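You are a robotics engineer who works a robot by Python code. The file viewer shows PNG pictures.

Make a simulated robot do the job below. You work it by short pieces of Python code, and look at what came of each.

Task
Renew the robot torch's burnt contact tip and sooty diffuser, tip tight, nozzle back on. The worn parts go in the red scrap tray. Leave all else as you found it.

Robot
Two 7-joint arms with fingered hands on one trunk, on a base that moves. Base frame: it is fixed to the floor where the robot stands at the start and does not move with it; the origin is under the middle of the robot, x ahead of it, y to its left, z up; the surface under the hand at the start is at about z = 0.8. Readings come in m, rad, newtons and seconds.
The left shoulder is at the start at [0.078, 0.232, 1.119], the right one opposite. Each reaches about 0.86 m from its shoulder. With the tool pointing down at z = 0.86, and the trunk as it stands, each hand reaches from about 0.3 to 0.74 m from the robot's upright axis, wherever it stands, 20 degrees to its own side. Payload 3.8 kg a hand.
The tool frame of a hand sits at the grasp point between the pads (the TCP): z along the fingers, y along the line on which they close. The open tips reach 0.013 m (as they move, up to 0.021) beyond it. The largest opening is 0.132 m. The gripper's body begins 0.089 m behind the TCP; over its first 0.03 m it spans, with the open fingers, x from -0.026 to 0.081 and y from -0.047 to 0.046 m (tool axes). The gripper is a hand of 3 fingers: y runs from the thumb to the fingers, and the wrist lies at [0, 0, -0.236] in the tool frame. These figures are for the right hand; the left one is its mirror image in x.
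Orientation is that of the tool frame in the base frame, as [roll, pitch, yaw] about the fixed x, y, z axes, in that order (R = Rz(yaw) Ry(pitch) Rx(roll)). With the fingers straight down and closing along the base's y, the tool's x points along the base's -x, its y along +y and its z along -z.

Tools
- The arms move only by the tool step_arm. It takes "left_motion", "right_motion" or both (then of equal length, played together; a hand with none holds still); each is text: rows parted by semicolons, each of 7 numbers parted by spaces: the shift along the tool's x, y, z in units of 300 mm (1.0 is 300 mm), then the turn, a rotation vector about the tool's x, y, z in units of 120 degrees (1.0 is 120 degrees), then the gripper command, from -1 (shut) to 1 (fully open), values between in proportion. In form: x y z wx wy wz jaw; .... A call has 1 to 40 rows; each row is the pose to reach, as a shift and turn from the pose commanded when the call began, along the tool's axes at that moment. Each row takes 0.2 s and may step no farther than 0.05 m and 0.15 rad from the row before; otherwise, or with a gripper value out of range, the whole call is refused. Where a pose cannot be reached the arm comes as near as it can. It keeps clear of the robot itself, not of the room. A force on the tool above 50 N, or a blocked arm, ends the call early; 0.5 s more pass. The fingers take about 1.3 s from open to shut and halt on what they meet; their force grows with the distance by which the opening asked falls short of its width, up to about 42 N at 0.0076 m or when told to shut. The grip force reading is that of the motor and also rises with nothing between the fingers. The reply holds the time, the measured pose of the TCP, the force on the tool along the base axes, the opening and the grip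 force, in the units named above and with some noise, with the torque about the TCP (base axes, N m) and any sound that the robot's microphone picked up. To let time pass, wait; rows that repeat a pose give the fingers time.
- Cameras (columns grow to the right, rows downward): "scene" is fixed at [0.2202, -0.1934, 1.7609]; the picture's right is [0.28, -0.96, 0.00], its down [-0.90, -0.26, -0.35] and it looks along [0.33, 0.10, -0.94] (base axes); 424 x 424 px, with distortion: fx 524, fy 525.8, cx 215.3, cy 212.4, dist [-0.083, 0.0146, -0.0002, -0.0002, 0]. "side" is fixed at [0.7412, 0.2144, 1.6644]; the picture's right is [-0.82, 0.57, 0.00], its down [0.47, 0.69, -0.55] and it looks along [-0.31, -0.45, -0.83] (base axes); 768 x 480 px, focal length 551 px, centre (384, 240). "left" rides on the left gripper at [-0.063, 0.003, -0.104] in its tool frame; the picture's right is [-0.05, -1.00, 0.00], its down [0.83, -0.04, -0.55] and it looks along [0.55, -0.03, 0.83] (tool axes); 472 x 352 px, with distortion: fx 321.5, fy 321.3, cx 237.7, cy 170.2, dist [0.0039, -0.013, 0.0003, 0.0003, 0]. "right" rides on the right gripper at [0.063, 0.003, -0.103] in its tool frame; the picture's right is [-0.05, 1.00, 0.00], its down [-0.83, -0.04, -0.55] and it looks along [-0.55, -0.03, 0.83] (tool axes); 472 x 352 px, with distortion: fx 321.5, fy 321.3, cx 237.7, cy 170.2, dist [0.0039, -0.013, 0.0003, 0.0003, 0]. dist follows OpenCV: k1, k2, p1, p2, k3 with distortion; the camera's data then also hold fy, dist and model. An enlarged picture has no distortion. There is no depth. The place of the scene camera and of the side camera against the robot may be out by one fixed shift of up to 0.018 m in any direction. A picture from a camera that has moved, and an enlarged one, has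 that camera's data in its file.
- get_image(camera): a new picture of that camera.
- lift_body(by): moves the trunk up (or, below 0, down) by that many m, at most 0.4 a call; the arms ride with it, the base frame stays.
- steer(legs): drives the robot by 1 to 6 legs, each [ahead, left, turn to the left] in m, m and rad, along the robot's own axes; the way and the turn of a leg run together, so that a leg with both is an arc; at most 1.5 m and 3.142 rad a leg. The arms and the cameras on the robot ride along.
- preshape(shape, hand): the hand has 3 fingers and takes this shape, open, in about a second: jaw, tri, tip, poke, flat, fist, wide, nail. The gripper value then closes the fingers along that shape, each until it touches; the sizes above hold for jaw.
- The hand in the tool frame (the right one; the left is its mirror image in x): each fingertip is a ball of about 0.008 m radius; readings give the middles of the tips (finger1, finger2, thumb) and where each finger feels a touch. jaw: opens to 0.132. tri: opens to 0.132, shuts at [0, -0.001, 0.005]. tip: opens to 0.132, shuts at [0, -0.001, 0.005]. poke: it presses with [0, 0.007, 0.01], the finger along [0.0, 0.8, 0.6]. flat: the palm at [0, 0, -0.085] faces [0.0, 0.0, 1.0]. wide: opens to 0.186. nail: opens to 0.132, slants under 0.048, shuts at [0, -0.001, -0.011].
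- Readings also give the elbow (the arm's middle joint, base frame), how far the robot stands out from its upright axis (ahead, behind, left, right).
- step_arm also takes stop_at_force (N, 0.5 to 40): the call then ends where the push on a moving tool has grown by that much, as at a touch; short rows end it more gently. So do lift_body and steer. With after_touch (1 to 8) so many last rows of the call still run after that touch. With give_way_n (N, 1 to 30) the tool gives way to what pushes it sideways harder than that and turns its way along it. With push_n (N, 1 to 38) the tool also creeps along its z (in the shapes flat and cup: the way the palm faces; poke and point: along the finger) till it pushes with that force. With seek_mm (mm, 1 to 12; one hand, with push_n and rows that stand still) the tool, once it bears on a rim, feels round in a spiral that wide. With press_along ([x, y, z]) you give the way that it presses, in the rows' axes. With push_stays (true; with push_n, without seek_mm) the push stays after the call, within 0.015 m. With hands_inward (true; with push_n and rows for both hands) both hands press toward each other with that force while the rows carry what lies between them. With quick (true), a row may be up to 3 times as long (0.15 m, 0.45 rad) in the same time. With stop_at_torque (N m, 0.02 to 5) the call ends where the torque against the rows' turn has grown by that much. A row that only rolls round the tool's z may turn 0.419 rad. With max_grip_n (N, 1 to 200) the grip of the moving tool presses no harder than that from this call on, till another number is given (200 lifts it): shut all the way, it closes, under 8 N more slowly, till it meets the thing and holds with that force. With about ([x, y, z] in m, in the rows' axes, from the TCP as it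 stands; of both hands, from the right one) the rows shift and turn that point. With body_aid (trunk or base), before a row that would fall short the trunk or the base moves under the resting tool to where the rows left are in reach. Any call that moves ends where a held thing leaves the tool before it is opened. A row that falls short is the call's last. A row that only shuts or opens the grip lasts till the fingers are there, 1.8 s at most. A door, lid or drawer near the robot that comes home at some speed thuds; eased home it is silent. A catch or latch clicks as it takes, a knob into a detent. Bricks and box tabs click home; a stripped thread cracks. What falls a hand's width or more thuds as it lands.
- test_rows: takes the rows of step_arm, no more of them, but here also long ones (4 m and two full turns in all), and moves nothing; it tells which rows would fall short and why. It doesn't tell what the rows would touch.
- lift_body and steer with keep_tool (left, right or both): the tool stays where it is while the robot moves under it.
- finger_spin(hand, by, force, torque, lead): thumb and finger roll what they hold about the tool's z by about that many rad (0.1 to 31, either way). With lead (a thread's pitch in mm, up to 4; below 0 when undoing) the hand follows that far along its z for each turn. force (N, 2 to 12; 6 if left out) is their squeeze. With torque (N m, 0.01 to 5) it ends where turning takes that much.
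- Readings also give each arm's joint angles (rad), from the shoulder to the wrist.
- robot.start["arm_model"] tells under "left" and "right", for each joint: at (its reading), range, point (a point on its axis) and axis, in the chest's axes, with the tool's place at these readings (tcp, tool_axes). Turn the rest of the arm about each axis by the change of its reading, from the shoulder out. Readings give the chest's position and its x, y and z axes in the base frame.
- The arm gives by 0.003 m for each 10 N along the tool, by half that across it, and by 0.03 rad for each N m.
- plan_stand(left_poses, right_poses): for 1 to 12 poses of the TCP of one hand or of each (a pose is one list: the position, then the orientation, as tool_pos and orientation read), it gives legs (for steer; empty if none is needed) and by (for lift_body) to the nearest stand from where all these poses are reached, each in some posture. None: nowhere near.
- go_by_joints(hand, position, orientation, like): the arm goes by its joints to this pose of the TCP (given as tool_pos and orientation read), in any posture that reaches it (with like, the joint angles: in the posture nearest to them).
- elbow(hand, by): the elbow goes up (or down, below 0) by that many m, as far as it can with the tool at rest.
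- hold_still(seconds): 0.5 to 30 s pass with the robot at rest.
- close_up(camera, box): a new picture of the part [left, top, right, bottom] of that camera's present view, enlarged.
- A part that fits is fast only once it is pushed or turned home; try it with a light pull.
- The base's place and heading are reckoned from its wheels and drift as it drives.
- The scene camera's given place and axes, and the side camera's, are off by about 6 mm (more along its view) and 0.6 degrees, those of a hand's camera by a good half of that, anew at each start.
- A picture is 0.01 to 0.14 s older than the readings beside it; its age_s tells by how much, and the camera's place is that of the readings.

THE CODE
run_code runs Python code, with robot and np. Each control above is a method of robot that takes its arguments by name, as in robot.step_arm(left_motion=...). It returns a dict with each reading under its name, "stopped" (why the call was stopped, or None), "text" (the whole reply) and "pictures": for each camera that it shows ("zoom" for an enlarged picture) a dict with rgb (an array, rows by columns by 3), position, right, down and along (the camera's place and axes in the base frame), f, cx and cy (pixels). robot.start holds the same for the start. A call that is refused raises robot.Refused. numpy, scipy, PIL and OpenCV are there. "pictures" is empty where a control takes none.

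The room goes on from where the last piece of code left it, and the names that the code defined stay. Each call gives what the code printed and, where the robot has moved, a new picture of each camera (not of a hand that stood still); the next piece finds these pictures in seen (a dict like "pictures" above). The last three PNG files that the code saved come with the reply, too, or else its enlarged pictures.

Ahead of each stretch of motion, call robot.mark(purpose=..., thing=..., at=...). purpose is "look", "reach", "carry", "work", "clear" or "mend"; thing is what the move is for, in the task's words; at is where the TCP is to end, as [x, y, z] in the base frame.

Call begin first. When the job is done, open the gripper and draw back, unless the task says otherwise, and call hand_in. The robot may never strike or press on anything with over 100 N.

Request:
begin()

```text
The code runs in /workdir/runs/start0.
time_s: 0.0
left_tool_pos: [0.5031, 0.0698, 1.1336]
left_orientation: [-3.141, 0.0, -3.141]
left_force: [-0.2, -0.4, 0.2]
left_torque: [0.01, 0.01, 0.01]
left_grip_width: 0.1317
left_finger_force: 0.2
left_shape: jaw
left_fingertips: [[-0.0119, 0.0738, 0.0051], [0.0116, 0.0737, 0.0051], [0.0, -0.0751, 0.0049]]
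left_joint angles: [2.449, 0.874, -1.4, 1.365, -1.084, 1.817, -0.485]
left_elbow: [0.3469, 0.3102, 1.2822]
right_tool_pos: [0.3015, -0.3171, 1.1364]
right_orientation: [3.14, 0.002, -3.142]
right_force: [-0.2, -0.7, 0.7]
right_torque: [0.02, 0.0, 0.01]
right_grip_width: 0.1319
right_finger_force: 0.1
right_shape: jaw
right_fingertips: [[0.0123, 0.0735, 0.005], [-0.0119, 0.0744, 0.0052], [0.0003, -0.0746, 0.004]]
right_joint angles: [0.901, 2.346, 0.066, 2.054, -0.663, 1.698, 2.215]
right_elbow: [0.056, -0.4797, 1.3119]
trunk travel left (down, up): [-0.4, 0.082]
robot x, y, heading: [-0.0016, -0.0001, 0.002]
stands out: [0.59, 0.28, 0.376, 0.56]
chest position: [0.0331, 0.0004, 1.1008]
chest axes: [[0.9148, 0.0, -0.4039], [0.0, 1.0, 0.0], [0.4039, 0.0, 0.9148]]
at 0 s; pictures: scene, right, left, side
```

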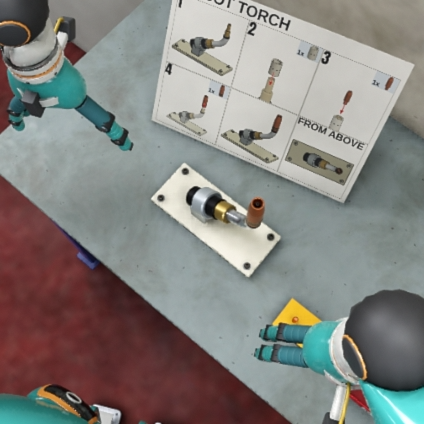

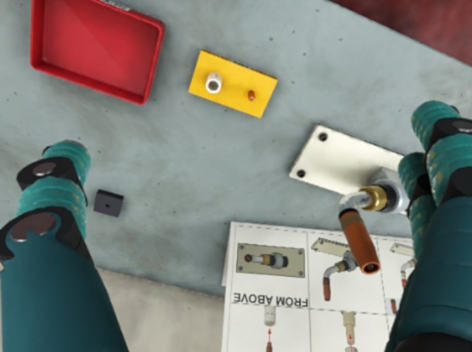

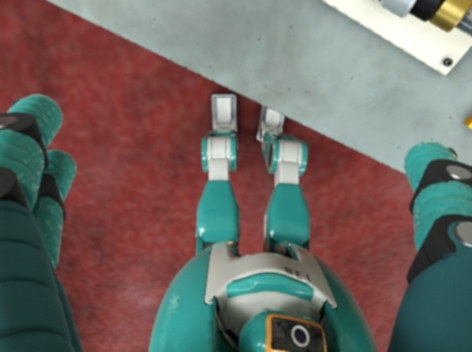

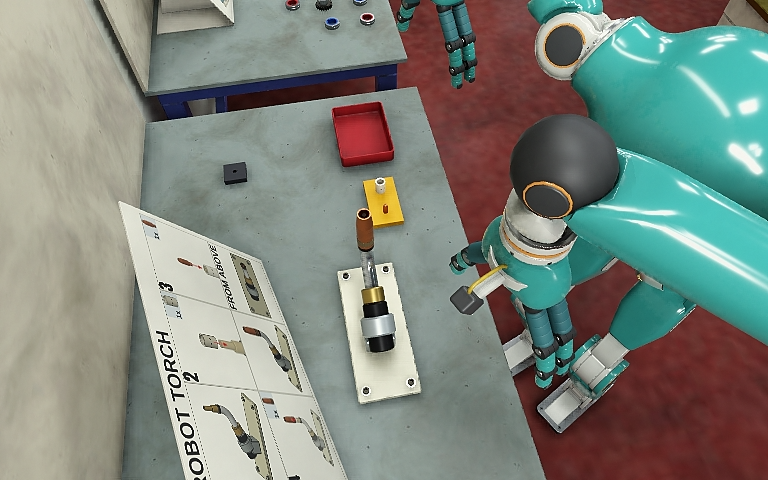

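```python
import numpy as np, cv2
from PIL import Image
print(robot.start.keys())
print(robot.start['arm_model'])
for k,v in robot.start['pictures'].items():
    print(k,{a:(b if a!='rgb' else b.shape) for a,b in v.items()})
r=robot.close_up(camera='scene',box=[140,0,424,220])
print(r['text'])
print({a:(b if a!='rgb' else b.shape) for a,b in r['pictures']['zoom'].items()})
Image.fromarray(r['pictures']['zoom']['rgb']).save('a.png')
```

```text
dict_keys(['stopped', 'text', 'time_s', 'left_tool_pos', 'left_orientation', 'left_force', 'left_torque', 'left_grip_width', 'left_finger_force', 'left_shape', 'left_fingertips', 'left_joint angles', 'left_elbow', 'right_tool_pos', 'right_orientation', 'right_force', 'right_torque', 'right_grip_width', 'right_finger_force', 'right_shape', 'right_fingertips', 'right_joint angles', 'right_elbow', 'trunk travel left (down, up)', 'robot x, y, heading', 'stands out', 'chest position', 'chest axes', 'pictures', 'arm_model'])
{'left': {'at': [2.44887, 0.87389, -1.39906, 1.36397, -1.08315, 1.81741, -0.4852], 'range': [[-1.15192, 2.96706], [-0.40143, 2.56563], [-2.56563, 2.56563], [0.03491, 2.51327], [-2.86234, 2.86234], [-2.00713, 2.00713], [-3.00197, 3.00197]], 'point': [[0.02, 0.1739, 0.0], [0.033, 0.2322, 0.0345], [0.0849, 0.2639, 0.1097], [0.2121, 0.3099, 0.2927], [0.2565, 0.2436, 0.3525], [0.3204, 0.0701, 0.4349], [0.3426, 0.0701, 0.3846]], 'axis': [[0.0, -0.9553, -0.2955], [-0.7695, -0.1887, 0.6101], [-0.5363, -0.3277, -0.7778], [0.8175, 0.0278, -0.5753], [-0.3158, 0.857, -0.4073], [0.8086, 0.4676, 0.3571], [-0.4043, 0.0008, 0.9146]], 'slides': [False, False, False, False, False, False, False], 'tcp': [0.4159, 0.0699, 0.2188], 'tool_axes': [[-0.9146, -0.0014, -0.4043], [-0.001, 1.0, -0.0013], [0.4043, -0.0008, -0.9146]]}, 'right': {'at':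 [0.90129, 2.34642, 0.06632, 2.05425, -0.66323, 1.69751, 2.21465], 'range': [[-1.15192, 2.96706], [-0.40143, 2.56563], [-2.56563, 2.56563], [0.03491, 2.51327], [-2.86234, 2.86234], [-2.00713, 2.00713], [-3.00197, 3.00197]], 'point': [[0.02, -0.1739, 0.0], [0.036, -0.2406, 0.0074], [0.0013, -0.3147, 0.0591], [-0.0628, -0.4794, 0.2025], [-0.0001, -0.439, 0.2687], [0.1363, -0.3184, 0.357], [0.1586, -0.3184, 0.3067]], 'axis': [[0.0, -0.9553, 0.2955], [-0.6206, -0.2317, -0.7491], [-0.359, -0.7654, 0.5342], [-0.7367, 0.5837, 0.3413], [0.6742, 0.5957, 0.4365], [-0.5488, 0.7997, -0.2435], [0.405, -0.0005, -0.9143]], 'slides': [False, False, False, False, False, False, False], 'tcp': [0.2321, -0.3185, 0.1409], 'tool_axes': [[-0.9143, -0.0002, -0.405], [0.0, 1.0, -0.0006], [0.405, -0.0005, -0.9143]]}}
scene {'position': array([ 0.2202, -0.1934,  1.7609]), 'right': array([ 0.2822, -0.9594,  0.    ]), 'down': array([-0.9004, -0.2649, -0.3452]), 'along': array([ 0.3312,  0.0974, -0.9385]), 'f': 524.0, 'cx': 215.3, 'cy': 212.4, 'fy': 525.8, 'dist': array([-0.083 ,  0.0146, -0.0002, -0.0002,  0.    ]), 'model': 'radial', 'age_s': 0.051, 'rgb': (424, 424, 3)}
right {'position': array([ 0.2398, -0.3144,  1.2396]), 'right': array([ 0.0514,  0.9987, -0.0011]), 'down': array([ 0.8295, -0.0421,  0.557 ]), 'along': array([ 0.5562, -0.0295, -0.8306]), 'f': 321.5, 'cx': 237.7, 'cy': 170.2, 'fy': 321.3, 'dist': array([ 0.0039, -0.013 ,  0.0003,  0.0003,  0.    ]), 'model': 'radial', 'age_s': 0.036, 'rgb': (352, 472, 3)}
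left {'position': array([0.5646, 0.0732, 1.2354]), 'right': array([ 0.0539, -0.9986, -0.0012]), 'down': array([-0.8309, -0.0456,  0.5545]), 'along': array([-0.5538, -0.0289, -0.8322]), 'f': 321.5, 'cx': 237.7, 'cy': 170.2, 'fy': 321.3, 'dist': array([ 0.0039, -0.013 ,  0.0003,  0.0003,  0.    ]), 'model': 'radial', 'age_s': 0.02, 'rgb': (352, 472, 3)}
side {'position': array([0.7412, 0.2144, 1.6644]), 'right': array([-0.823 ,  0.5681,  0.    ]), 'down': array([ 0.4743,  0.6871, -0.5504]), 'along': array([-0.3127, -0.453 , -0.8349]), 'f': 551.0, 'cx': 384.0, 'cy': 240.0, 'age_s': 0.033, 'rgb': (480, 768, 3)}
1.46 times; it has an f, cx and cy of its own
{'position': array([ 0.2202, -0.1934,  1.7609]), 'right': array([ 0.2822, -0.9594,  0.    ]), 'down': array([-0.9004, -0.2649, -0.3452]), 'along': array([ 0.3312,  0.0974, -0.9385]), 'f': 763.9, 'cx': 111.3, 'cy': 325.2, 'age_s': 0.051, 'rgb': (424, 424, 3)}
at 0 s; pictures: a.png
```

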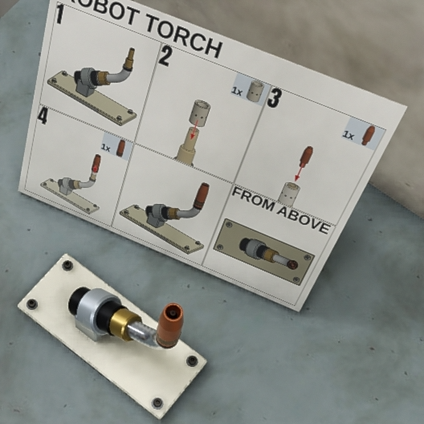

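```python
def zoom(cam,box,name=None,scale=2):
    r=robot.close_up(camera=cam,box=[int(b) for b in box])
    p=r['pictures']['zoom']
    if name:
        im=Image.fromarray(p['rgb'])
        im=im.resize((int(im.width*scale),int(im.height*scale)),Image.LANCZOS); im.save(name)
    return p
z1=zoom('scene',[160,0,260,100],'a.png')
z2=zoom('scene',[235,20,335,120],'b.png')
z3=zoom('scene',[305,45,405,145],'c.png')
```

```text
at 0 s; pictures: a.png, b.png, c.png
```

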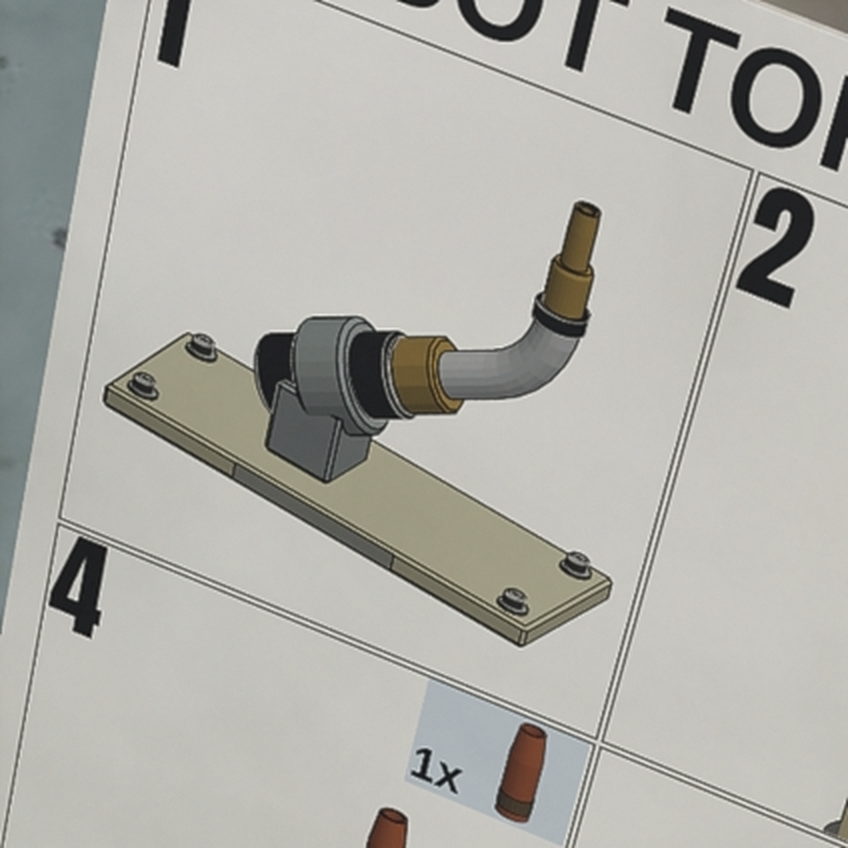

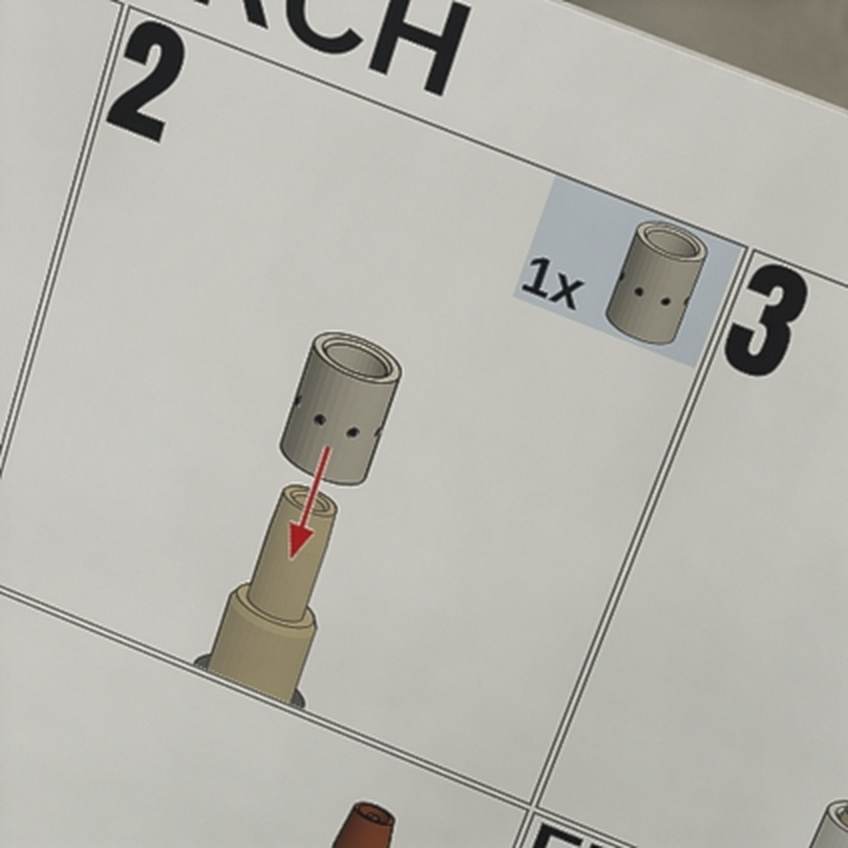

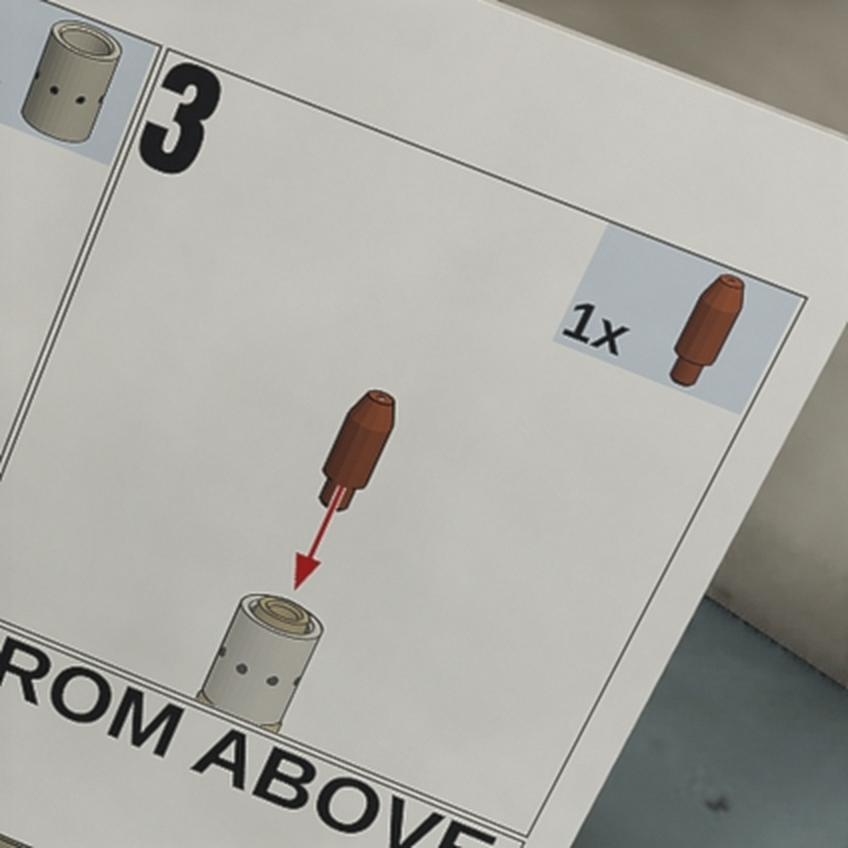

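```python
z1=zoom('scene',[150,60,240,150],'a.png')
z2=zoom('scene',[210,90,300,180],'b.png')
z3=zoom('scene',[275,115,365,205],'c.png')
```

```text
at 0 s; pictures: a.png, b.png, c.png
```

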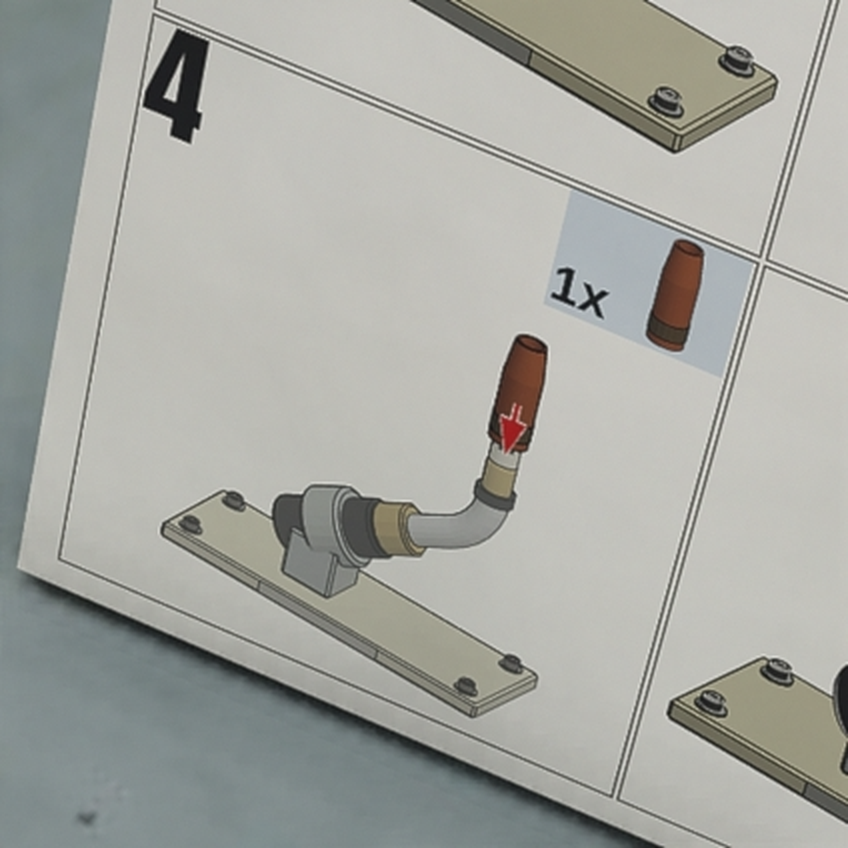

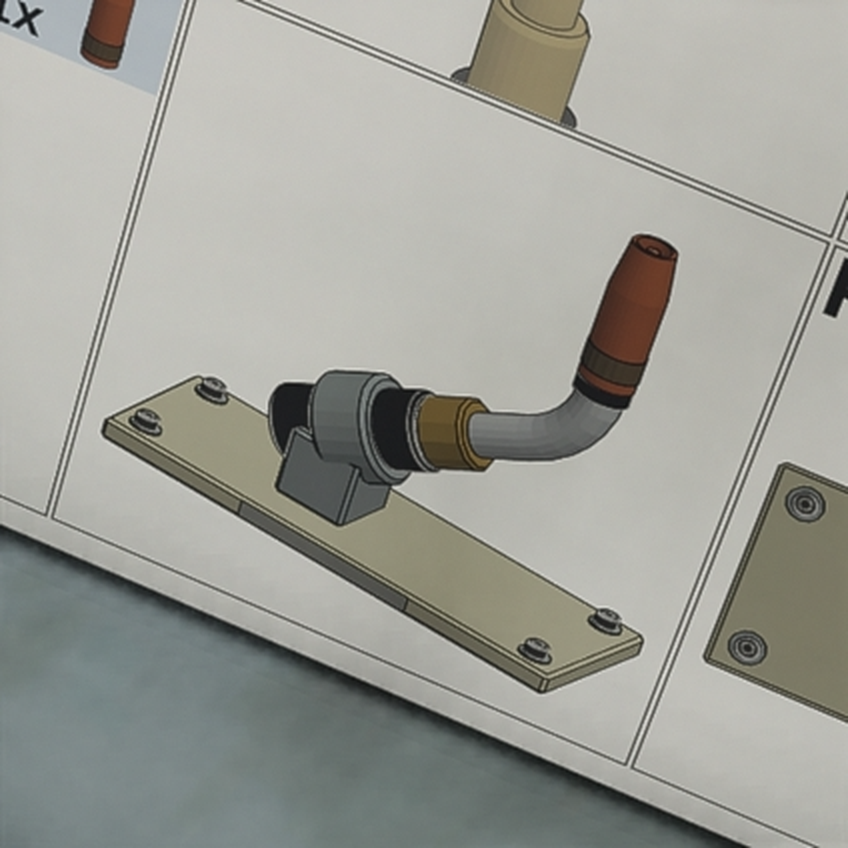

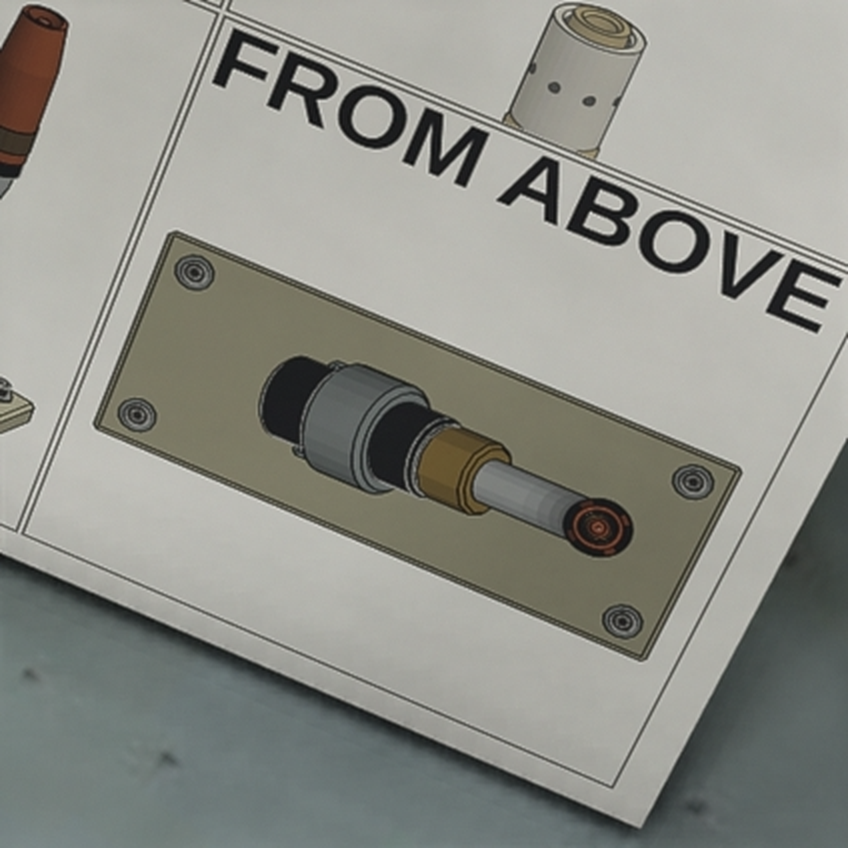

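```python
zs_t=zoom('side',[305,190,433,270],'a.png',1.5)
zs_p=zoom('side',[320,160,448,240],'b.png',1.5)
zs_b=zoom('side',[170,135,298,215],'c.png',1.5)
```

```text
at 0 s; pictures: a.png, b.png, c.png
```

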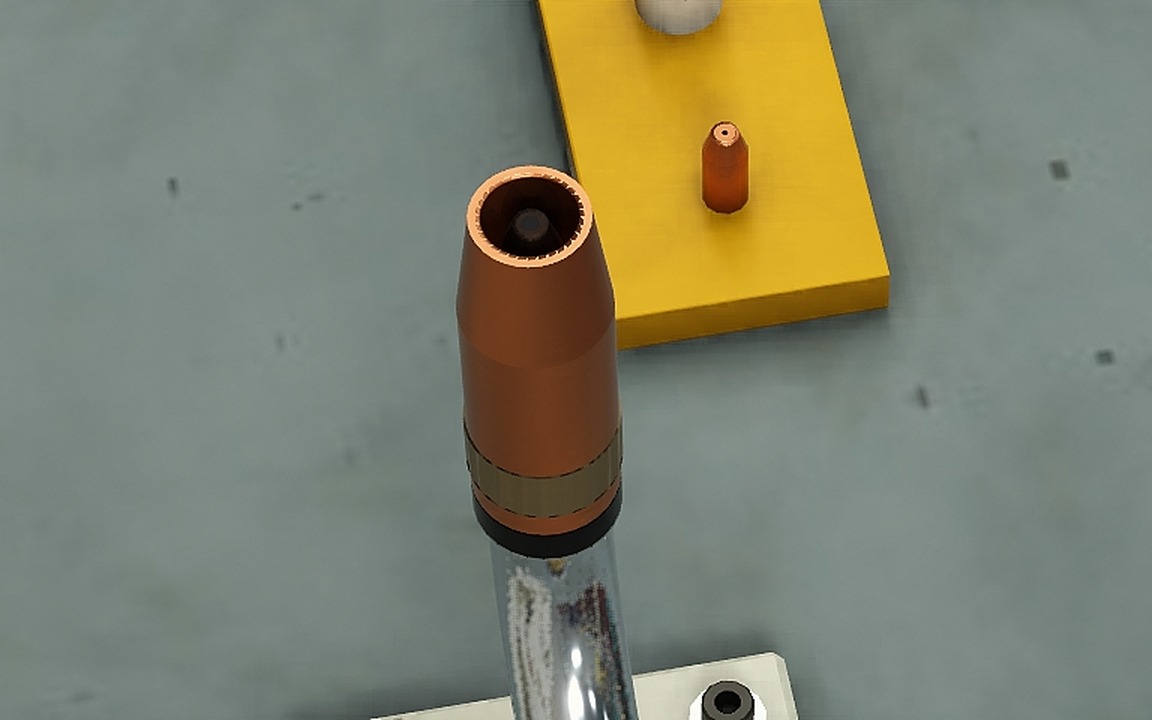

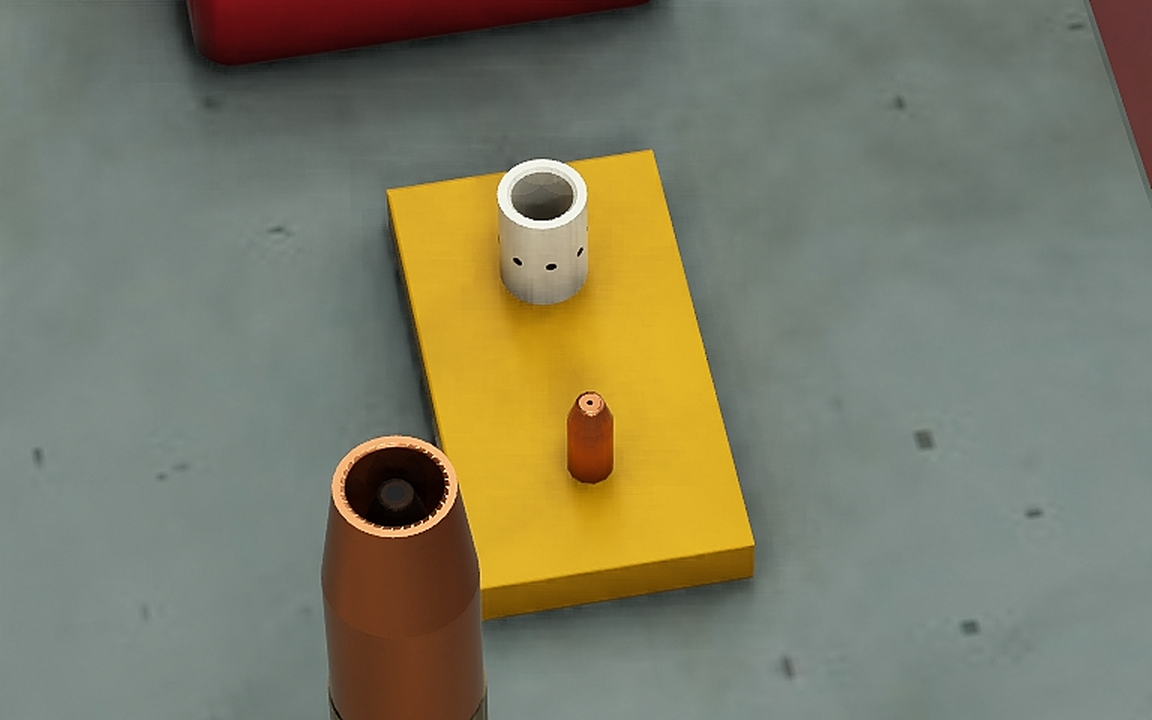

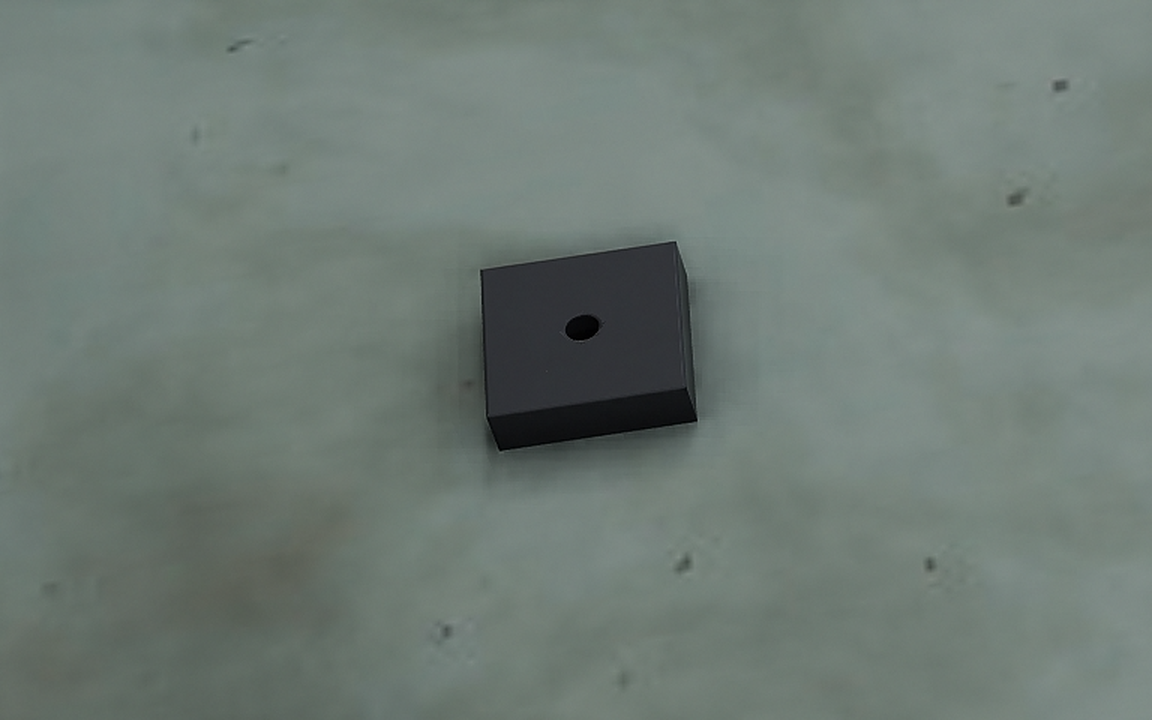

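```python
zr_t=zoom('right',[310,180,430,290],'a.png',2.5)
zr_p=zoom('right',[180,40,290,122],'b.png',2.5)
zr_b=zoom('right',[10,0,190,134],'c.png',2.5)
for z in (zr_t,zr_p,zr_b): print({a:(b if a!='rgb' else b.shape) for a,b in z.items()})
```

```text
{'position': array([ 0.2398, -0.3144,  1.2396]), 'right': array([ 0.0514,  0.9987, -0.0011]), 'down': array([ 0.8295, -0.0421,  0.557 ]), 'along': array([ 0.5562, -0.0295, -0.8306]), 'f': 1023.4, 'cx': -185.3, 'cy': -31.1, 'age_s': 0.036, 'rgb': (351, 472, 3)}
{'position': array([ 0.2398, -0.3144,  1.2396]), 'right': array([ 0.0514,  0.9987, -0.0011]), 'down': array([ 0.8295, -0.0421,  0.557 ]), 'along': array([ 0.5562, -0.0295, -0.8306]), 'f': 1374.0, 'cx': 247.5, 'cy': 557.0, 'age_s': 0.036, 'rgb': (351, 472, 3)}
{'position': array([ 0.2398, -0.3144,  1.2396]), 'right': array([ 0.0514,  0.9987, -0.0011]), 'down': array([ 0.8295, -0.0421,  0.557 ]), 'along': array([ 0.5562, -0.0295, -0.8306]), 'f': 834.7, 'cx': 595.2, 'cy': 444.9, 'age_s': 0.036, 'rgb': (351, 472, 3)}
at 0 s; pictures: a.png, b.png, c.png
```

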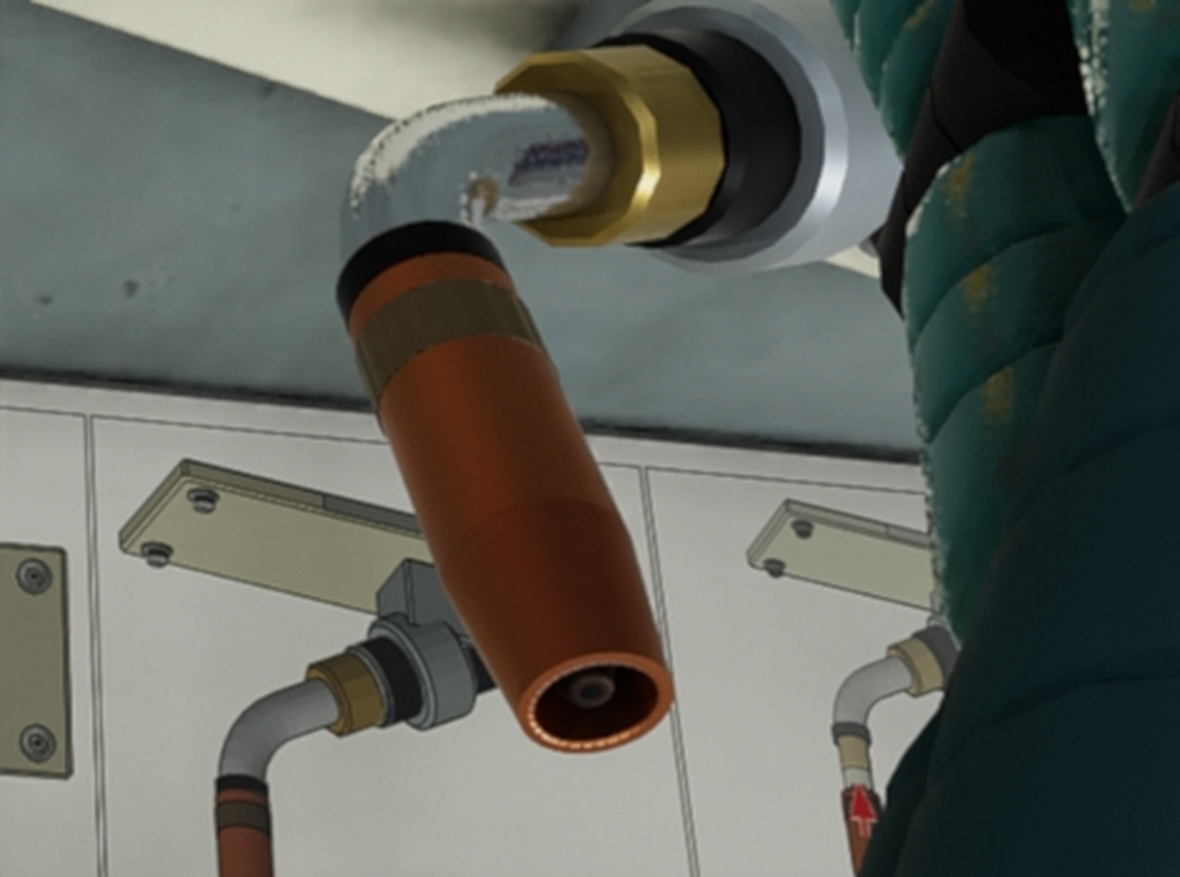

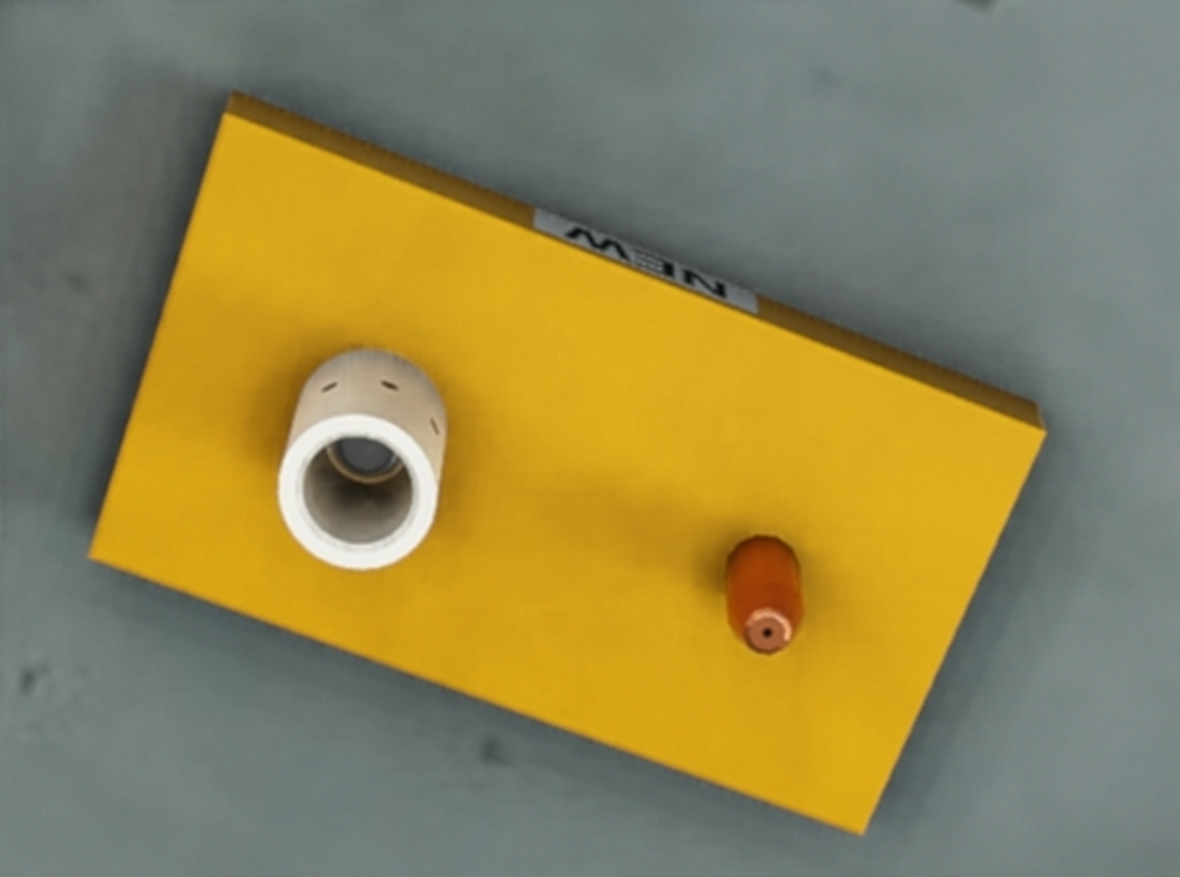

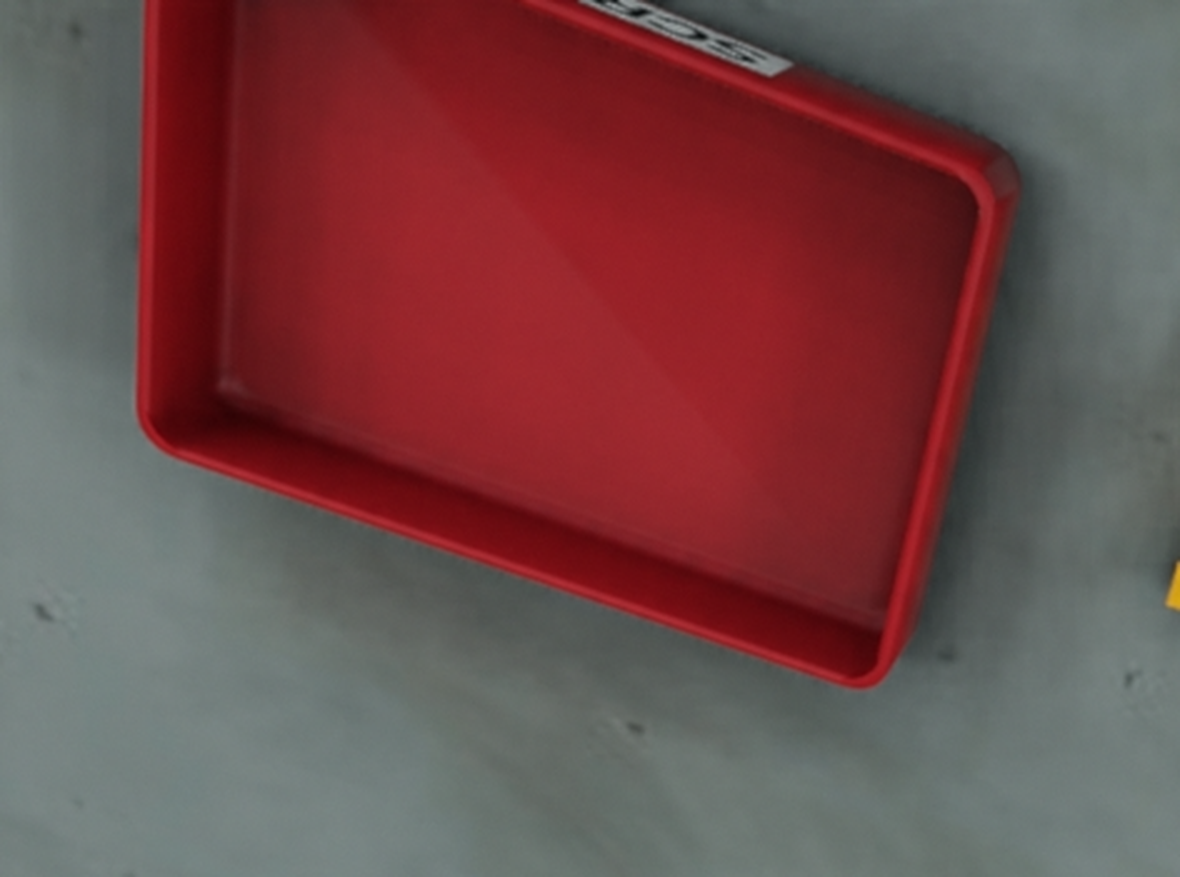

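```python
zc_t=zoom('scene',[145,150,290,295],'a.png',2.5)
zs_pl=zoom('side',[260,250,510,410],'b.png',1.5)
zr_pl=zoom('right',[280,110,400,200],'c.png',2.5)
```

```text
at 0 s; pictures: a.png, b.png, c.png
```

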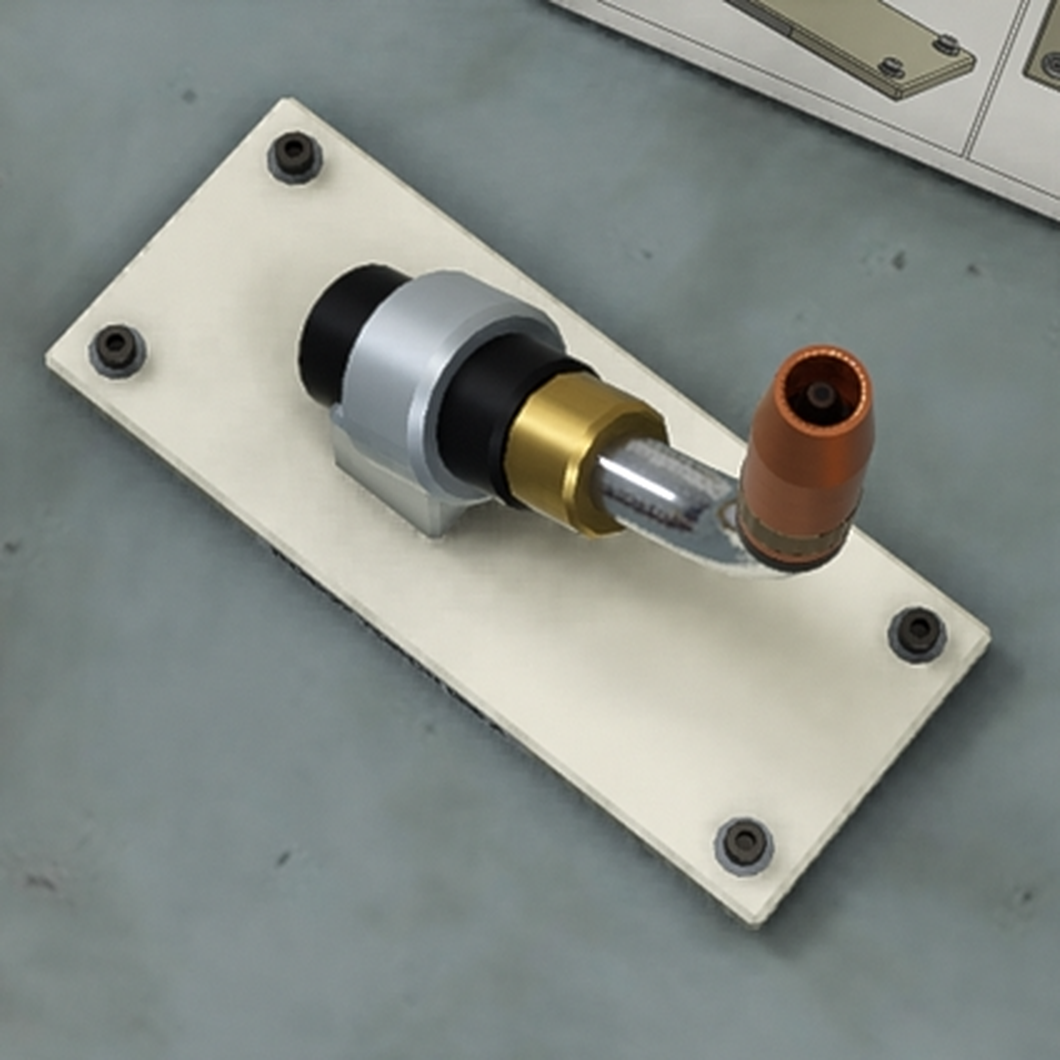

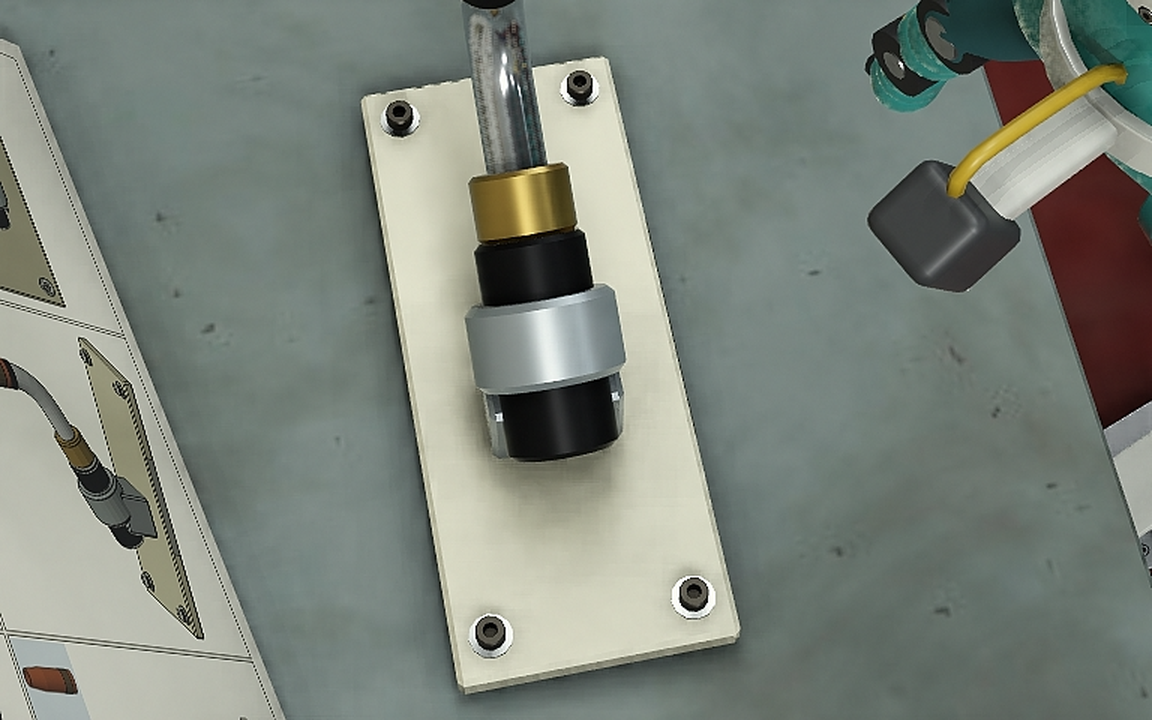

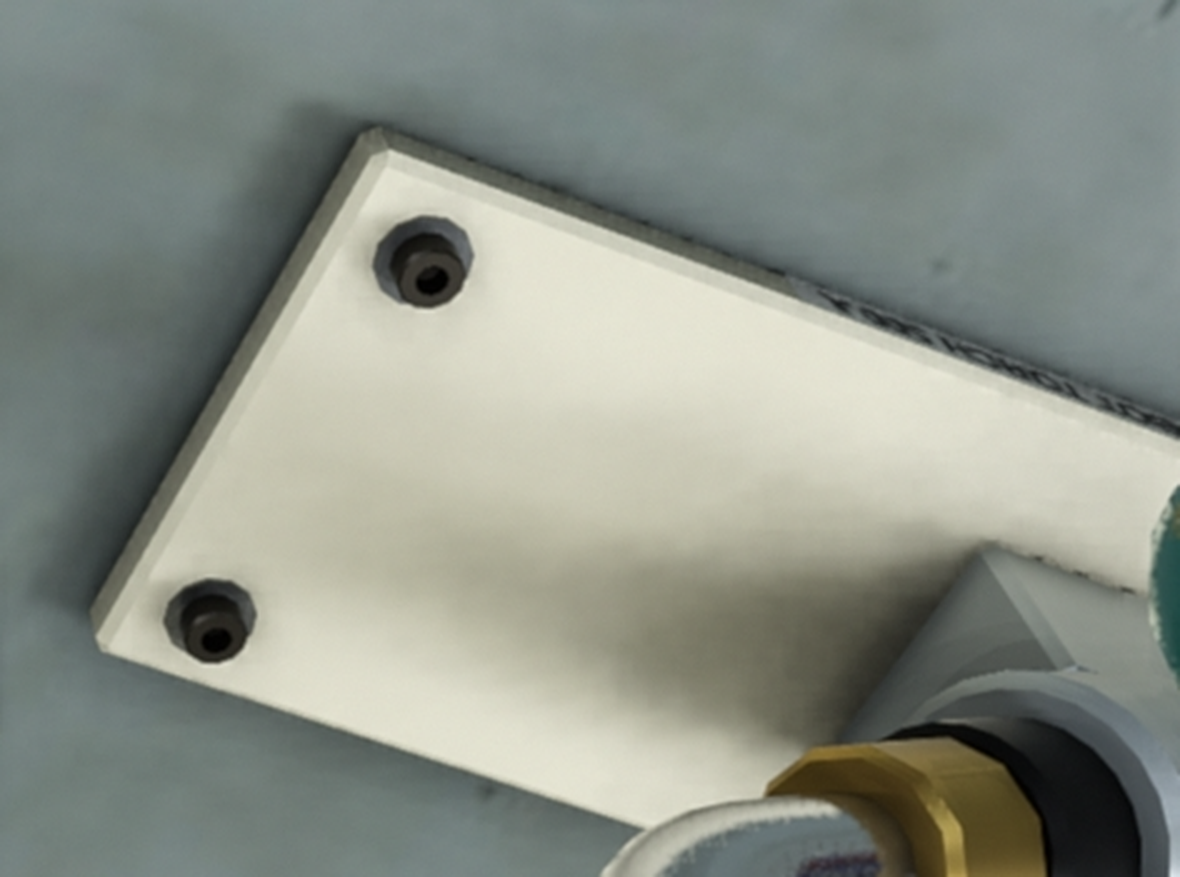

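```python
zl_pl=zoom('left',[372,10,472,135],'a.png',2.5)
zc_p=zoom('scene',[260,285,335,360],'b.png',2)
zr_k=zoom('right',[70,175,150,235],'c.png',2)
```

```text
at 0 s; pictures: a.png, b.png, c.png
```

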